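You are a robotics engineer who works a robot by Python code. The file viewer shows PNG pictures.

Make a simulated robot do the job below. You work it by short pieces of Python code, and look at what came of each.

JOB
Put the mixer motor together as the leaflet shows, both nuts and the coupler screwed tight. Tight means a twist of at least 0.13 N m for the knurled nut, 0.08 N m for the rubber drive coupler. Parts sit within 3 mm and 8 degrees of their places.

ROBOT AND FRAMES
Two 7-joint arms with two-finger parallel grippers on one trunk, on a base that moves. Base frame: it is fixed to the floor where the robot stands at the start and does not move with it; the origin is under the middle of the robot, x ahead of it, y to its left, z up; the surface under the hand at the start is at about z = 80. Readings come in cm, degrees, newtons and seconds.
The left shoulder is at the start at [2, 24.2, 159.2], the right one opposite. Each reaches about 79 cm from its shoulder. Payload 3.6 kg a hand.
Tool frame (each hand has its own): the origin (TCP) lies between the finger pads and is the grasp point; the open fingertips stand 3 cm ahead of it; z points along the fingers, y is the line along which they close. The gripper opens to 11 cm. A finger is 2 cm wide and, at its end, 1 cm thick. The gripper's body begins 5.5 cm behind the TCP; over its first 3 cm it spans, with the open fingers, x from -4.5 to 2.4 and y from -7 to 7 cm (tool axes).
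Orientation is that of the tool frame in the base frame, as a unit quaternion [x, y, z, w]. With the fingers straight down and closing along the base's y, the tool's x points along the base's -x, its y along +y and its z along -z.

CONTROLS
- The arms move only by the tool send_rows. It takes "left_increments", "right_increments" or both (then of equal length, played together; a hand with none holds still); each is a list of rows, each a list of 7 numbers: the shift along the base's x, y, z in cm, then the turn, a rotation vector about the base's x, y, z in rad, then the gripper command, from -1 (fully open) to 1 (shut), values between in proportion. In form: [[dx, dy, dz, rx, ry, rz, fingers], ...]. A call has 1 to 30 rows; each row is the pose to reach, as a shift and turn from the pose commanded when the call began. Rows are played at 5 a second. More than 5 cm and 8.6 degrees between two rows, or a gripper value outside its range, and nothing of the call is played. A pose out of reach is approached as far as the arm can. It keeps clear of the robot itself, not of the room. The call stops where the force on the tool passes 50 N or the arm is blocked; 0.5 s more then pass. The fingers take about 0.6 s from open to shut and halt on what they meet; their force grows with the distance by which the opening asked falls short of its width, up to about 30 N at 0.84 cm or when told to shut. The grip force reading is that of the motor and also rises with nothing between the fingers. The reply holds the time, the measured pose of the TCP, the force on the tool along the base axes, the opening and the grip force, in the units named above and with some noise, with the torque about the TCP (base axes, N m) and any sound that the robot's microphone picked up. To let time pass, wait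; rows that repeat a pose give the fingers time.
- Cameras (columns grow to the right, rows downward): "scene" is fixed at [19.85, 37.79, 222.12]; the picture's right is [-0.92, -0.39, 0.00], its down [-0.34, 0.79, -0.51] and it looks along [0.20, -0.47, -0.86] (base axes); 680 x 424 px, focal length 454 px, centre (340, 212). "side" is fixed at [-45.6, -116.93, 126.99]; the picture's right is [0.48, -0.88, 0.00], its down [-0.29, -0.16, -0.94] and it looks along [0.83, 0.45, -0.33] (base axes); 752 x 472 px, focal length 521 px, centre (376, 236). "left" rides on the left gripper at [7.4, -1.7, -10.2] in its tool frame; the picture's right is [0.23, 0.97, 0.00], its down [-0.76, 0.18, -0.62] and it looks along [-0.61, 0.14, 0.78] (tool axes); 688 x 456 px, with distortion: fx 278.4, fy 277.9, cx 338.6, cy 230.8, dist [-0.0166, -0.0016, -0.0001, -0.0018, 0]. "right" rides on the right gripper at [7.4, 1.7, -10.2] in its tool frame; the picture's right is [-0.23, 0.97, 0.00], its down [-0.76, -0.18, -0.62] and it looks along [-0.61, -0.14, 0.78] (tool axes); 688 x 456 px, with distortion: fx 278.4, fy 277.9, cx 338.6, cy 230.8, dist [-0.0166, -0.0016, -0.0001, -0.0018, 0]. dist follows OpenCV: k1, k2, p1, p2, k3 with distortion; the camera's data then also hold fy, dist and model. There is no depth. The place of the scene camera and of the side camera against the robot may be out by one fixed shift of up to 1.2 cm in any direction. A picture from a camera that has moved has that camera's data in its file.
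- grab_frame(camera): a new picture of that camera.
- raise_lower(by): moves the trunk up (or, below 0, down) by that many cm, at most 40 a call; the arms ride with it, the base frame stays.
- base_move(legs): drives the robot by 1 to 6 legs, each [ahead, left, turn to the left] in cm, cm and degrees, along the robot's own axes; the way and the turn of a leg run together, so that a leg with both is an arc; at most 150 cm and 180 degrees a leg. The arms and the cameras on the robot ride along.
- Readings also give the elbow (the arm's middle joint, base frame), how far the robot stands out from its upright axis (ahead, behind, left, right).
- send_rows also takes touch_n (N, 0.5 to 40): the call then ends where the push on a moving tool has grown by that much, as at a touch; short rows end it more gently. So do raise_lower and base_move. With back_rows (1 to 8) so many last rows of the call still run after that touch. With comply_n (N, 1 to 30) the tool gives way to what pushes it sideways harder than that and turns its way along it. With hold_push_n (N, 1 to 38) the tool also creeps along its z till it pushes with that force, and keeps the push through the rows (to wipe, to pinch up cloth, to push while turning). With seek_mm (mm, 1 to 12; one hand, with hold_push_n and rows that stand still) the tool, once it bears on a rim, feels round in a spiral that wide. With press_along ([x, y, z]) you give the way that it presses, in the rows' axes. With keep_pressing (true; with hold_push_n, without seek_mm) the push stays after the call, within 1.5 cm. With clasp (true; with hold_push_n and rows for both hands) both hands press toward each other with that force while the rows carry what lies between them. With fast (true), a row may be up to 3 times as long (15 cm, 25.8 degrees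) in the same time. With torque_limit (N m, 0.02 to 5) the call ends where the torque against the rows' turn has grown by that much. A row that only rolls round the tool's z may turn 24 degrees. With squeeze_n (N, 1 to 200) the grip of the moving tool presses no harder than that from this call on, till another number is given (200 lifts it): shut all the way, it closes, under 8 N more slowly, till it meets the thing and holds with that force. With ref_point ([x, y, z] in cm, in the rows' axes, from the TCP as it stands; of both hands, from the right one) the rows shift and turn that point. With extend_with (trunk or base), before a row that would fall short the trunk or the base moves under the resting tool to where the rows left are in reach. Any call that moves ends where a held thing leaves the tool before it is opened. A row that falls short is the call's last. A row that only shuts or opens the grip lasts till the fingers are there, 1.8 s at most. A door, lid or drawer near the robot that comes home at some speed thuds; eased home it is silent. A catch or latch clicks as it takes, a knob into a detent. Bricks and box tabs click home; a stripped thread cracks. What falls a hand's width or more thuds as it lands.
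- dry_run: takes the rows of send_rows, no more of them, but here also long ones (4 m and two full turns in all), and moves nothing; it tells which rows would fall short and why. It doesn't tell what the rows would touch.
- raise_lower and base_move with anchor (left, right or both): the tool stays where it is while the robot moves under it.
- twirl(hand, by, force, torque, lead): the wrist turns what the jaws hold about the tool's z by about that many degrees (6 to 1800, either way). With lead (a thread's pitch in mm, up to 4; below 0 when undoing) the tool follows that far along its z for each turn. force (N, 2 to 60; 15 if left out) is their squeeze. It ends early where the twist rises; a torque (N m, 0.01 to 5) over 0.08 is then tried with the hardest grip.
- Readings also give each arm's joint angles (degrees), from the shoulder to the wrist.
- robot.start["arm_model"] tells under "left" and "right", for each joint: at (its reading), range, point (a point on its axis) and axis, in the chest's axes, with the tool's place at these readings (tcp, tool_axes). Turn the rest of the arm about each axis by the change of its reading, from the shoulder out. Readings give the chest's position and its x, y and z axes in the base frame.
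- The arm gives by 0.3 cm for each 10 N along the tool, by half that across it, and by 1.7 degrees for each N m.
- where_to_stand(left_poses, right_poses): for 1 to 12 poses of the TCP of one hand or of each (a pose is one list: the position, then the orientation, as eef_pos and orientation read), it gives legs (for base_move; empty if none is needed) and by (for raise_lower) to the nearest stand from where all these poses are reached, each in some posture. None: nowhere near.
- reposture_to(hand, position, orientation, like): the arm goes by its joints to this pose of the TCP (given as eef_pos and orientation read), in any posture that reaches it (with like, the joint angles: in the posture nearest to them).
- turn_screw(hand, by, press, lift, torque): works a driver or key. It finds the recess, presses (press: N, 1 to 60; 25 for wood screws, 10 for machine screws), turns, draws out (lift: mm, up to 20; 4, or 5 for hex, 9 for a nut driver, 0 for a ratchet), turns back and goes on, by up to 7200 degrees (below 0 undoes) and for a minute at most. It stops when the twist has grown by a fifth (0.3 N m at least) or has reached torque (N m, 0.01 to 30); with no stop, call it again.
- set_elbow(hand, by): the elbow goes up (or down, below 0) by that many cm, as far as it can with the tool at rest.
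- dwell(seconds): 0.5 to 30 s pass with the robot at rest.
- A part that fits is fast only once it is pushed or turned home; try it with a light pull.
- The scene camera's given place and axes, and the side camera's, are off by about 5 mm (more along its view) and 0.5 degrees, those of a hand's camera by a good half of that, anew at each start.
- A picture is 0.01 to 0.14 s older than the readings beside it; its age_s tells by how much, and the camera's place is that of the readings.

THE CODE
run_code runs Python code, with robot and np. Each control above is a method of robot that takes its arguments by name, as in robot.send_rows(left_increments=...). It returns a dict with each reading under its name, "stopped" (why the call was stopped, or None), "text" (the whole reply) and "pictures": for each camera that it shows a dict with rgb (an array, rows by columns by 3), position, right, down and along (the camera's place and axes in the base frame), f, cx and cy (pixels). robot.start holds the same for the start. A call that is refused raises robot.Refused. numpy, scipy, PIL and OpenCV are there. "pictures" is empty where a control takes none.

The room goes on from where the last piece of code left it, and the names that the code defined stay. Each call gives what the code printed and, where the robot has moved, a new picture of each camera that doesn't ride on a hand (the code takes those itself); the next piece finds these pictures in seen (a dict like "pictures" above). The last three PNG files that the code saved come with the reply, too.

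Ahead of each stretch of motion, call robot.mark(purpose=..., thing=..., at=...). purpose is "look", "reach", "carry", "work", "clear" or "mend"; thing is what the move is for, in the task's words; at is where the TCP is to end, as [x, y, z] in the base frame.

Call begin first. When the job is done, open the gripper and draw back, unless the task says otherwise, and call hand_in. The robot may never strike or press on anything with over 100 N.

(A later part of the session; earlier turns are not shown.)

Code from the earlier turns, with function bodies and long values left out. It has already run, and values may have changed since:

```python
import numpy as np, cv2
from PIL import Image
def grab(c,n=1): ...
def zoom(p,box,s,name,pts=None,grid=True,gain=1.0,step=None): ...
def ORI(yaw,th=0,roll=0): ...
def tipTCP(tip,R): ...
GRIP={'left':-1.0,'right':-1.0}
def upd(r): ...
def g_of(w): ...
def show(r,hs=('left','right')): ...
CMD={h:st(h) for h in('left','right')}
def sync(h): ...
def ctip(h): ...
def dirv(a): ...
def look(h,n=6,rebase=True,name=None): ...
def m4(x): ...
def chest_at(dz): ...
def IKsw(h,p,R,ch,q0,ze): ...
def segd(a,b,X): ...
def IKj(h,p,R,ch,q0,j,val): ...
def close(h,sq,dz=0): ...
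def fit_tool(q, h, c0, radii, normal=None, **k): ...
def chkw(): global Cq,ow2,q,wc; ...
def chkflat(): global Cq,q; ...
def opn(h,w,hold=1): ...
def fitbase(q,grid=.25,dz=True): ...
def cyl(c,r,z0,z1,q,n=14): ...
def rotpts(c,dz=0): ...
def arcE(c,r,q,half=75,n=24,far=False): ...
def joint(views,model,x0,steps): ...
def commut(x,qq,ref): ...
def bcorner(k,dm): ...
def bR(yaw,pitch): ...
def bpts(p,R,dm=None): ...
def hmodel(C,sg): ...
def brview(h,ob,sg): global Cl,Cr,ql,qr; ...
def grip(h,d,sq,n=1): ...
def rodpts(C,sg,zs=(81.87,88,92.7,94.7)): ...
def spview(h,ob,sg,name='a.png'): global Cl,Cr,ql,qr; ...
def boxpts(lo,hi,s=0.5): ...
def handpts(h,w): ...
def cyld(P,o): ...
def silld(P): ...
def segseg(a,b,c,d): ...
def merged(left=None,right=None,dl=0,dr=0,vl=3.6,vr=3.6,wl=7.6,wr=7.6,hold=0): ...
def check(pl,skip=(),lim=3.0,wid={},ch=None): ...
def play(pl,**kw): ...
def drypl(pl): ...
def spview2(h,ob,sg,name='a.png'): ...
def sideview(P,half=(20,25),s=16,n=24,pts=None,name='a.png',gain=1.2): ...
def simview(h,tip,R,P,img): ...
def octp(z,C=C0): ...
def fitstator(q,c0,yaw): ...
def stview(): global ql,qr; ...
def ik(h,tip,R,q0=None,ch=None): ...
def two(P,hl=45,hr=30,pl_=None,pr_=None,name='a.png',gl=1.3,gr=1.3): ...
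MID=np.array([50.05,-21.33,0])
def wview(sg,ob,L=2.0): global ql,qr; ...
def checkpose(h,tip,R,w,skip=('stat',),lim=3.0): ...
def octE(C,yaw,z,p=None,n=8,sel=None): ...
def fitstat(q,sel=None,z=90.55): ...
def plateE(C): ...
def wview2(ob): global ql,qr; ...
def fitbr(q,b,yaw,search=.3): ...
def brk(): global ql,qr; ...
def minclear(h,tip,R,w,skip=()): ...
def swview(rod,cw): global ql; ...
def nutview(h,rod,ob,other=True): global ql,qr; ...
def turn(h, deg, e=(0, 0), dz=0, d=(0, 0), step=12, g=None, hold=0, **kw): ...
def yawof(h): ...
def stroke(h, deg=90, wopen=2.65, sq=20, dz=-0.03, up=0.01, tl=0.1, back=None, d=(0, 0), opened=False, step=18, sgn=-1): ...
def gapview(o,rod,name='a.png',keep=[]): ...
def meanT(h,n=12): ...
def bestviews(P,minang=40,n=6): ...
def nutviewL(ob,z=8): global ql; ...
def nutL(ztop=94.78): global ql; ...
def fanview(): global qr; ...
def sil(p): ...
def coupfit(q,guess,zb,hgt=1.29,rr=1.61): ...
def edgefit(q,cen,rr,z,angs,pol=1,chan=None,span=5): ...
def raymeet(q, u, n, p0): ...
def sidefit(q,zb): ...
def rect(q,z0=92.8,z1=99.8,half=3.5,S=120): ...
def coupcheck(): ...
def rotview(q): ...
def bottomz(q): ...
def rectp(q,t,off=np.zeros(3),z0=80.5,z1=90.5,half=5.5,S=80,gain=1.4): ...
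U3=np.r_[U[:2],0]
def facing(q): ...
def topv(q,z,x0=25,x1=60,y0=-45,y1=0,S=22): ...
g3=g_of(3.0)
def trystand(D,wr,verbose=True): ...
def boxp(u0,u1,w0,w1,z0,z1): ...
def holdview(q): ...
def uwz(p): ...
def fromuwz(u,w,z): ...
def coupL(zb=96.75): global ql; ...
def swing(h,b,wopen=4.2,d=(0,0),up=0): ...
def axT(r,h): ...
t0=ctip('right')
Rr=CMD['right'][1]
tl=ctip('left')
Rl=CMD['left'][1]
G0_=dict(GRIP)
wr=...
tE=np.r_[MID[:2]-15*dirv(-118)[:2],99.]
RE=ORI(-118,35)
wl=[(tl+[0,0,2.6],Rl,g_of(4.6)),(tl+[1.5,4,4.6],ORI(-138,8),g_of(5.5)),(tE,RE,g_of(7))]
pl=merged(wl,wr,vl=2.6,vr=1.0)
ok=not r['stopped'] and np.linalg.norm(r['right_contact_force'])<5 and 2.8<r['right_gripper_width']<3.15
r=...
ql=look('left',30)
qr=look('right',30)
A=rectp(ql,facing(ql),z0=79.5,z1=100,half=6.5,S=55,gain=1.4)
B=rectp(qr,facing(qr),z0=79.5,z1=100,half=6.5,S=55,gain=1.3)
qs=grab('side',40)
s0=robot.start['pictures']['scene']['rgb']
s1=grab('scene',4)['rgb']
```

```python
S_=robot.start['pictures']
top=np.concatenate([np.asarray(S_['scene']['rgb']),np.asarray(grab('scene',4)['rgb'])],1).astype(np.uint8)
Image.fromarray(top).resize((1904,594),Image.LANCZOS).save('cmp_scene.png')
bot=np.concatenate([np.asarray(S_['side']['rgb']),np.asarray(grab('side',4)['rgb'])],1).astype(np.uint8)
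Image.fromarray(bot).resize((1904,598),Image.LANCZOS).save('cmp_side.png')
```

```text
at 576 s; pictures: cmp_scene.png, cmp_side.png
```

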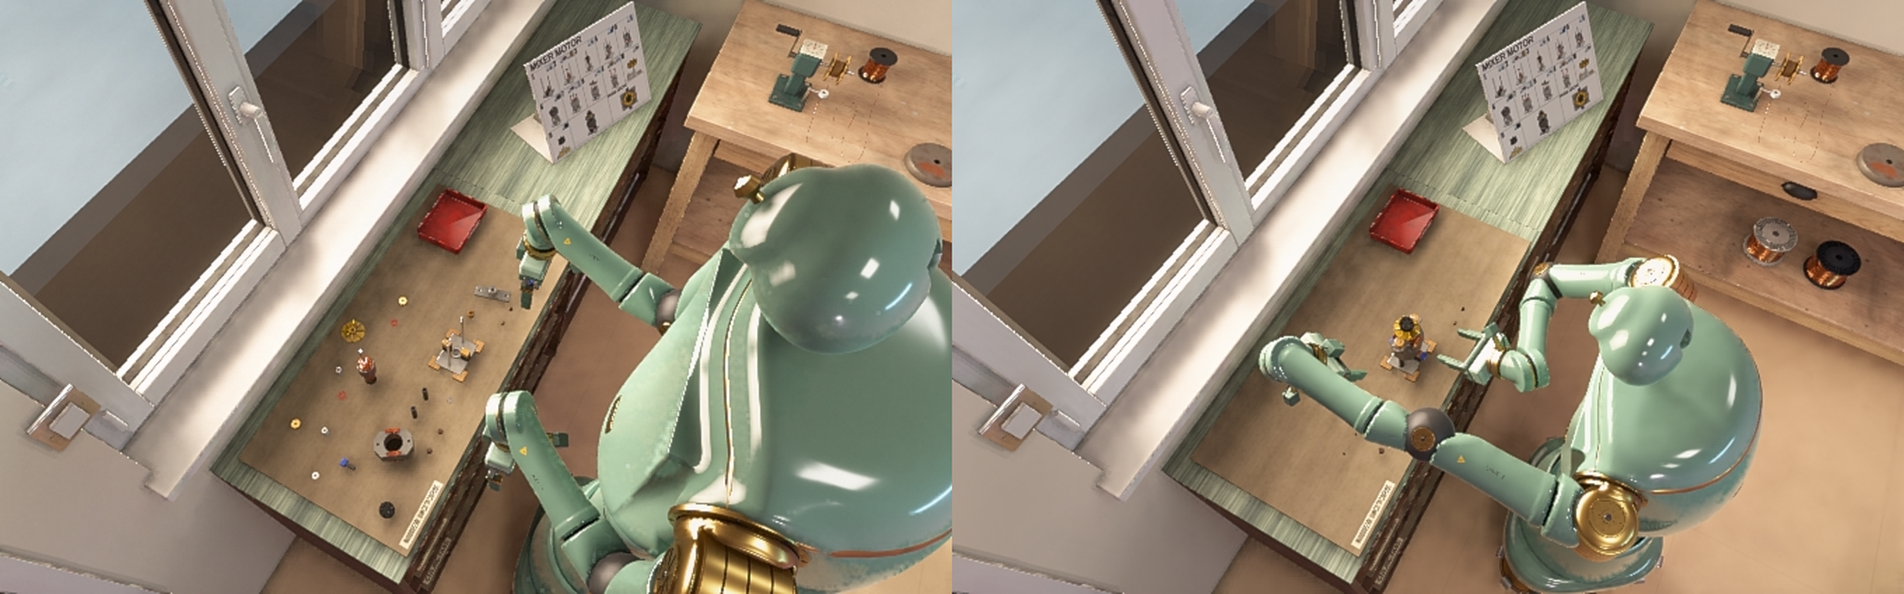

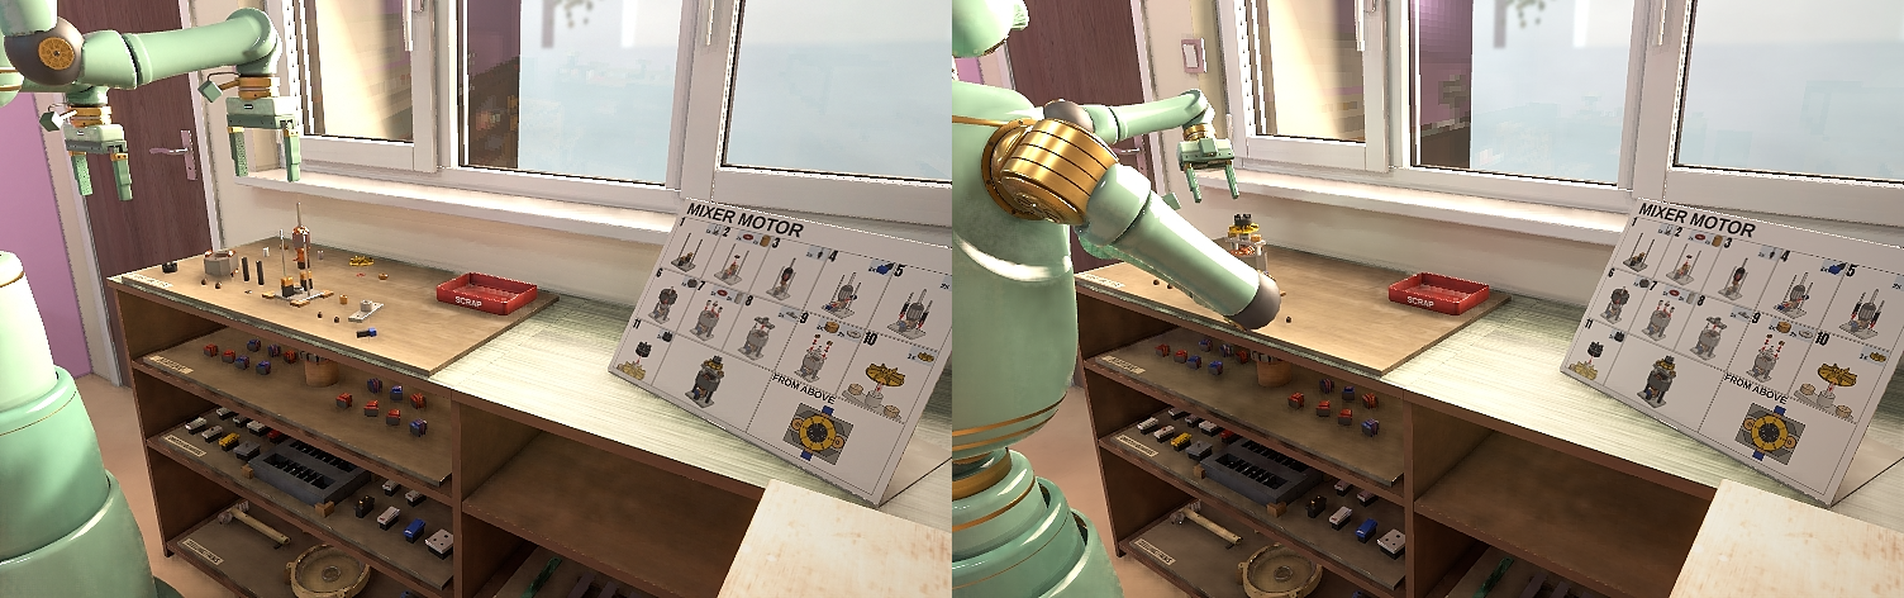

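Request:
hand_in()

```text
Handed in.
```

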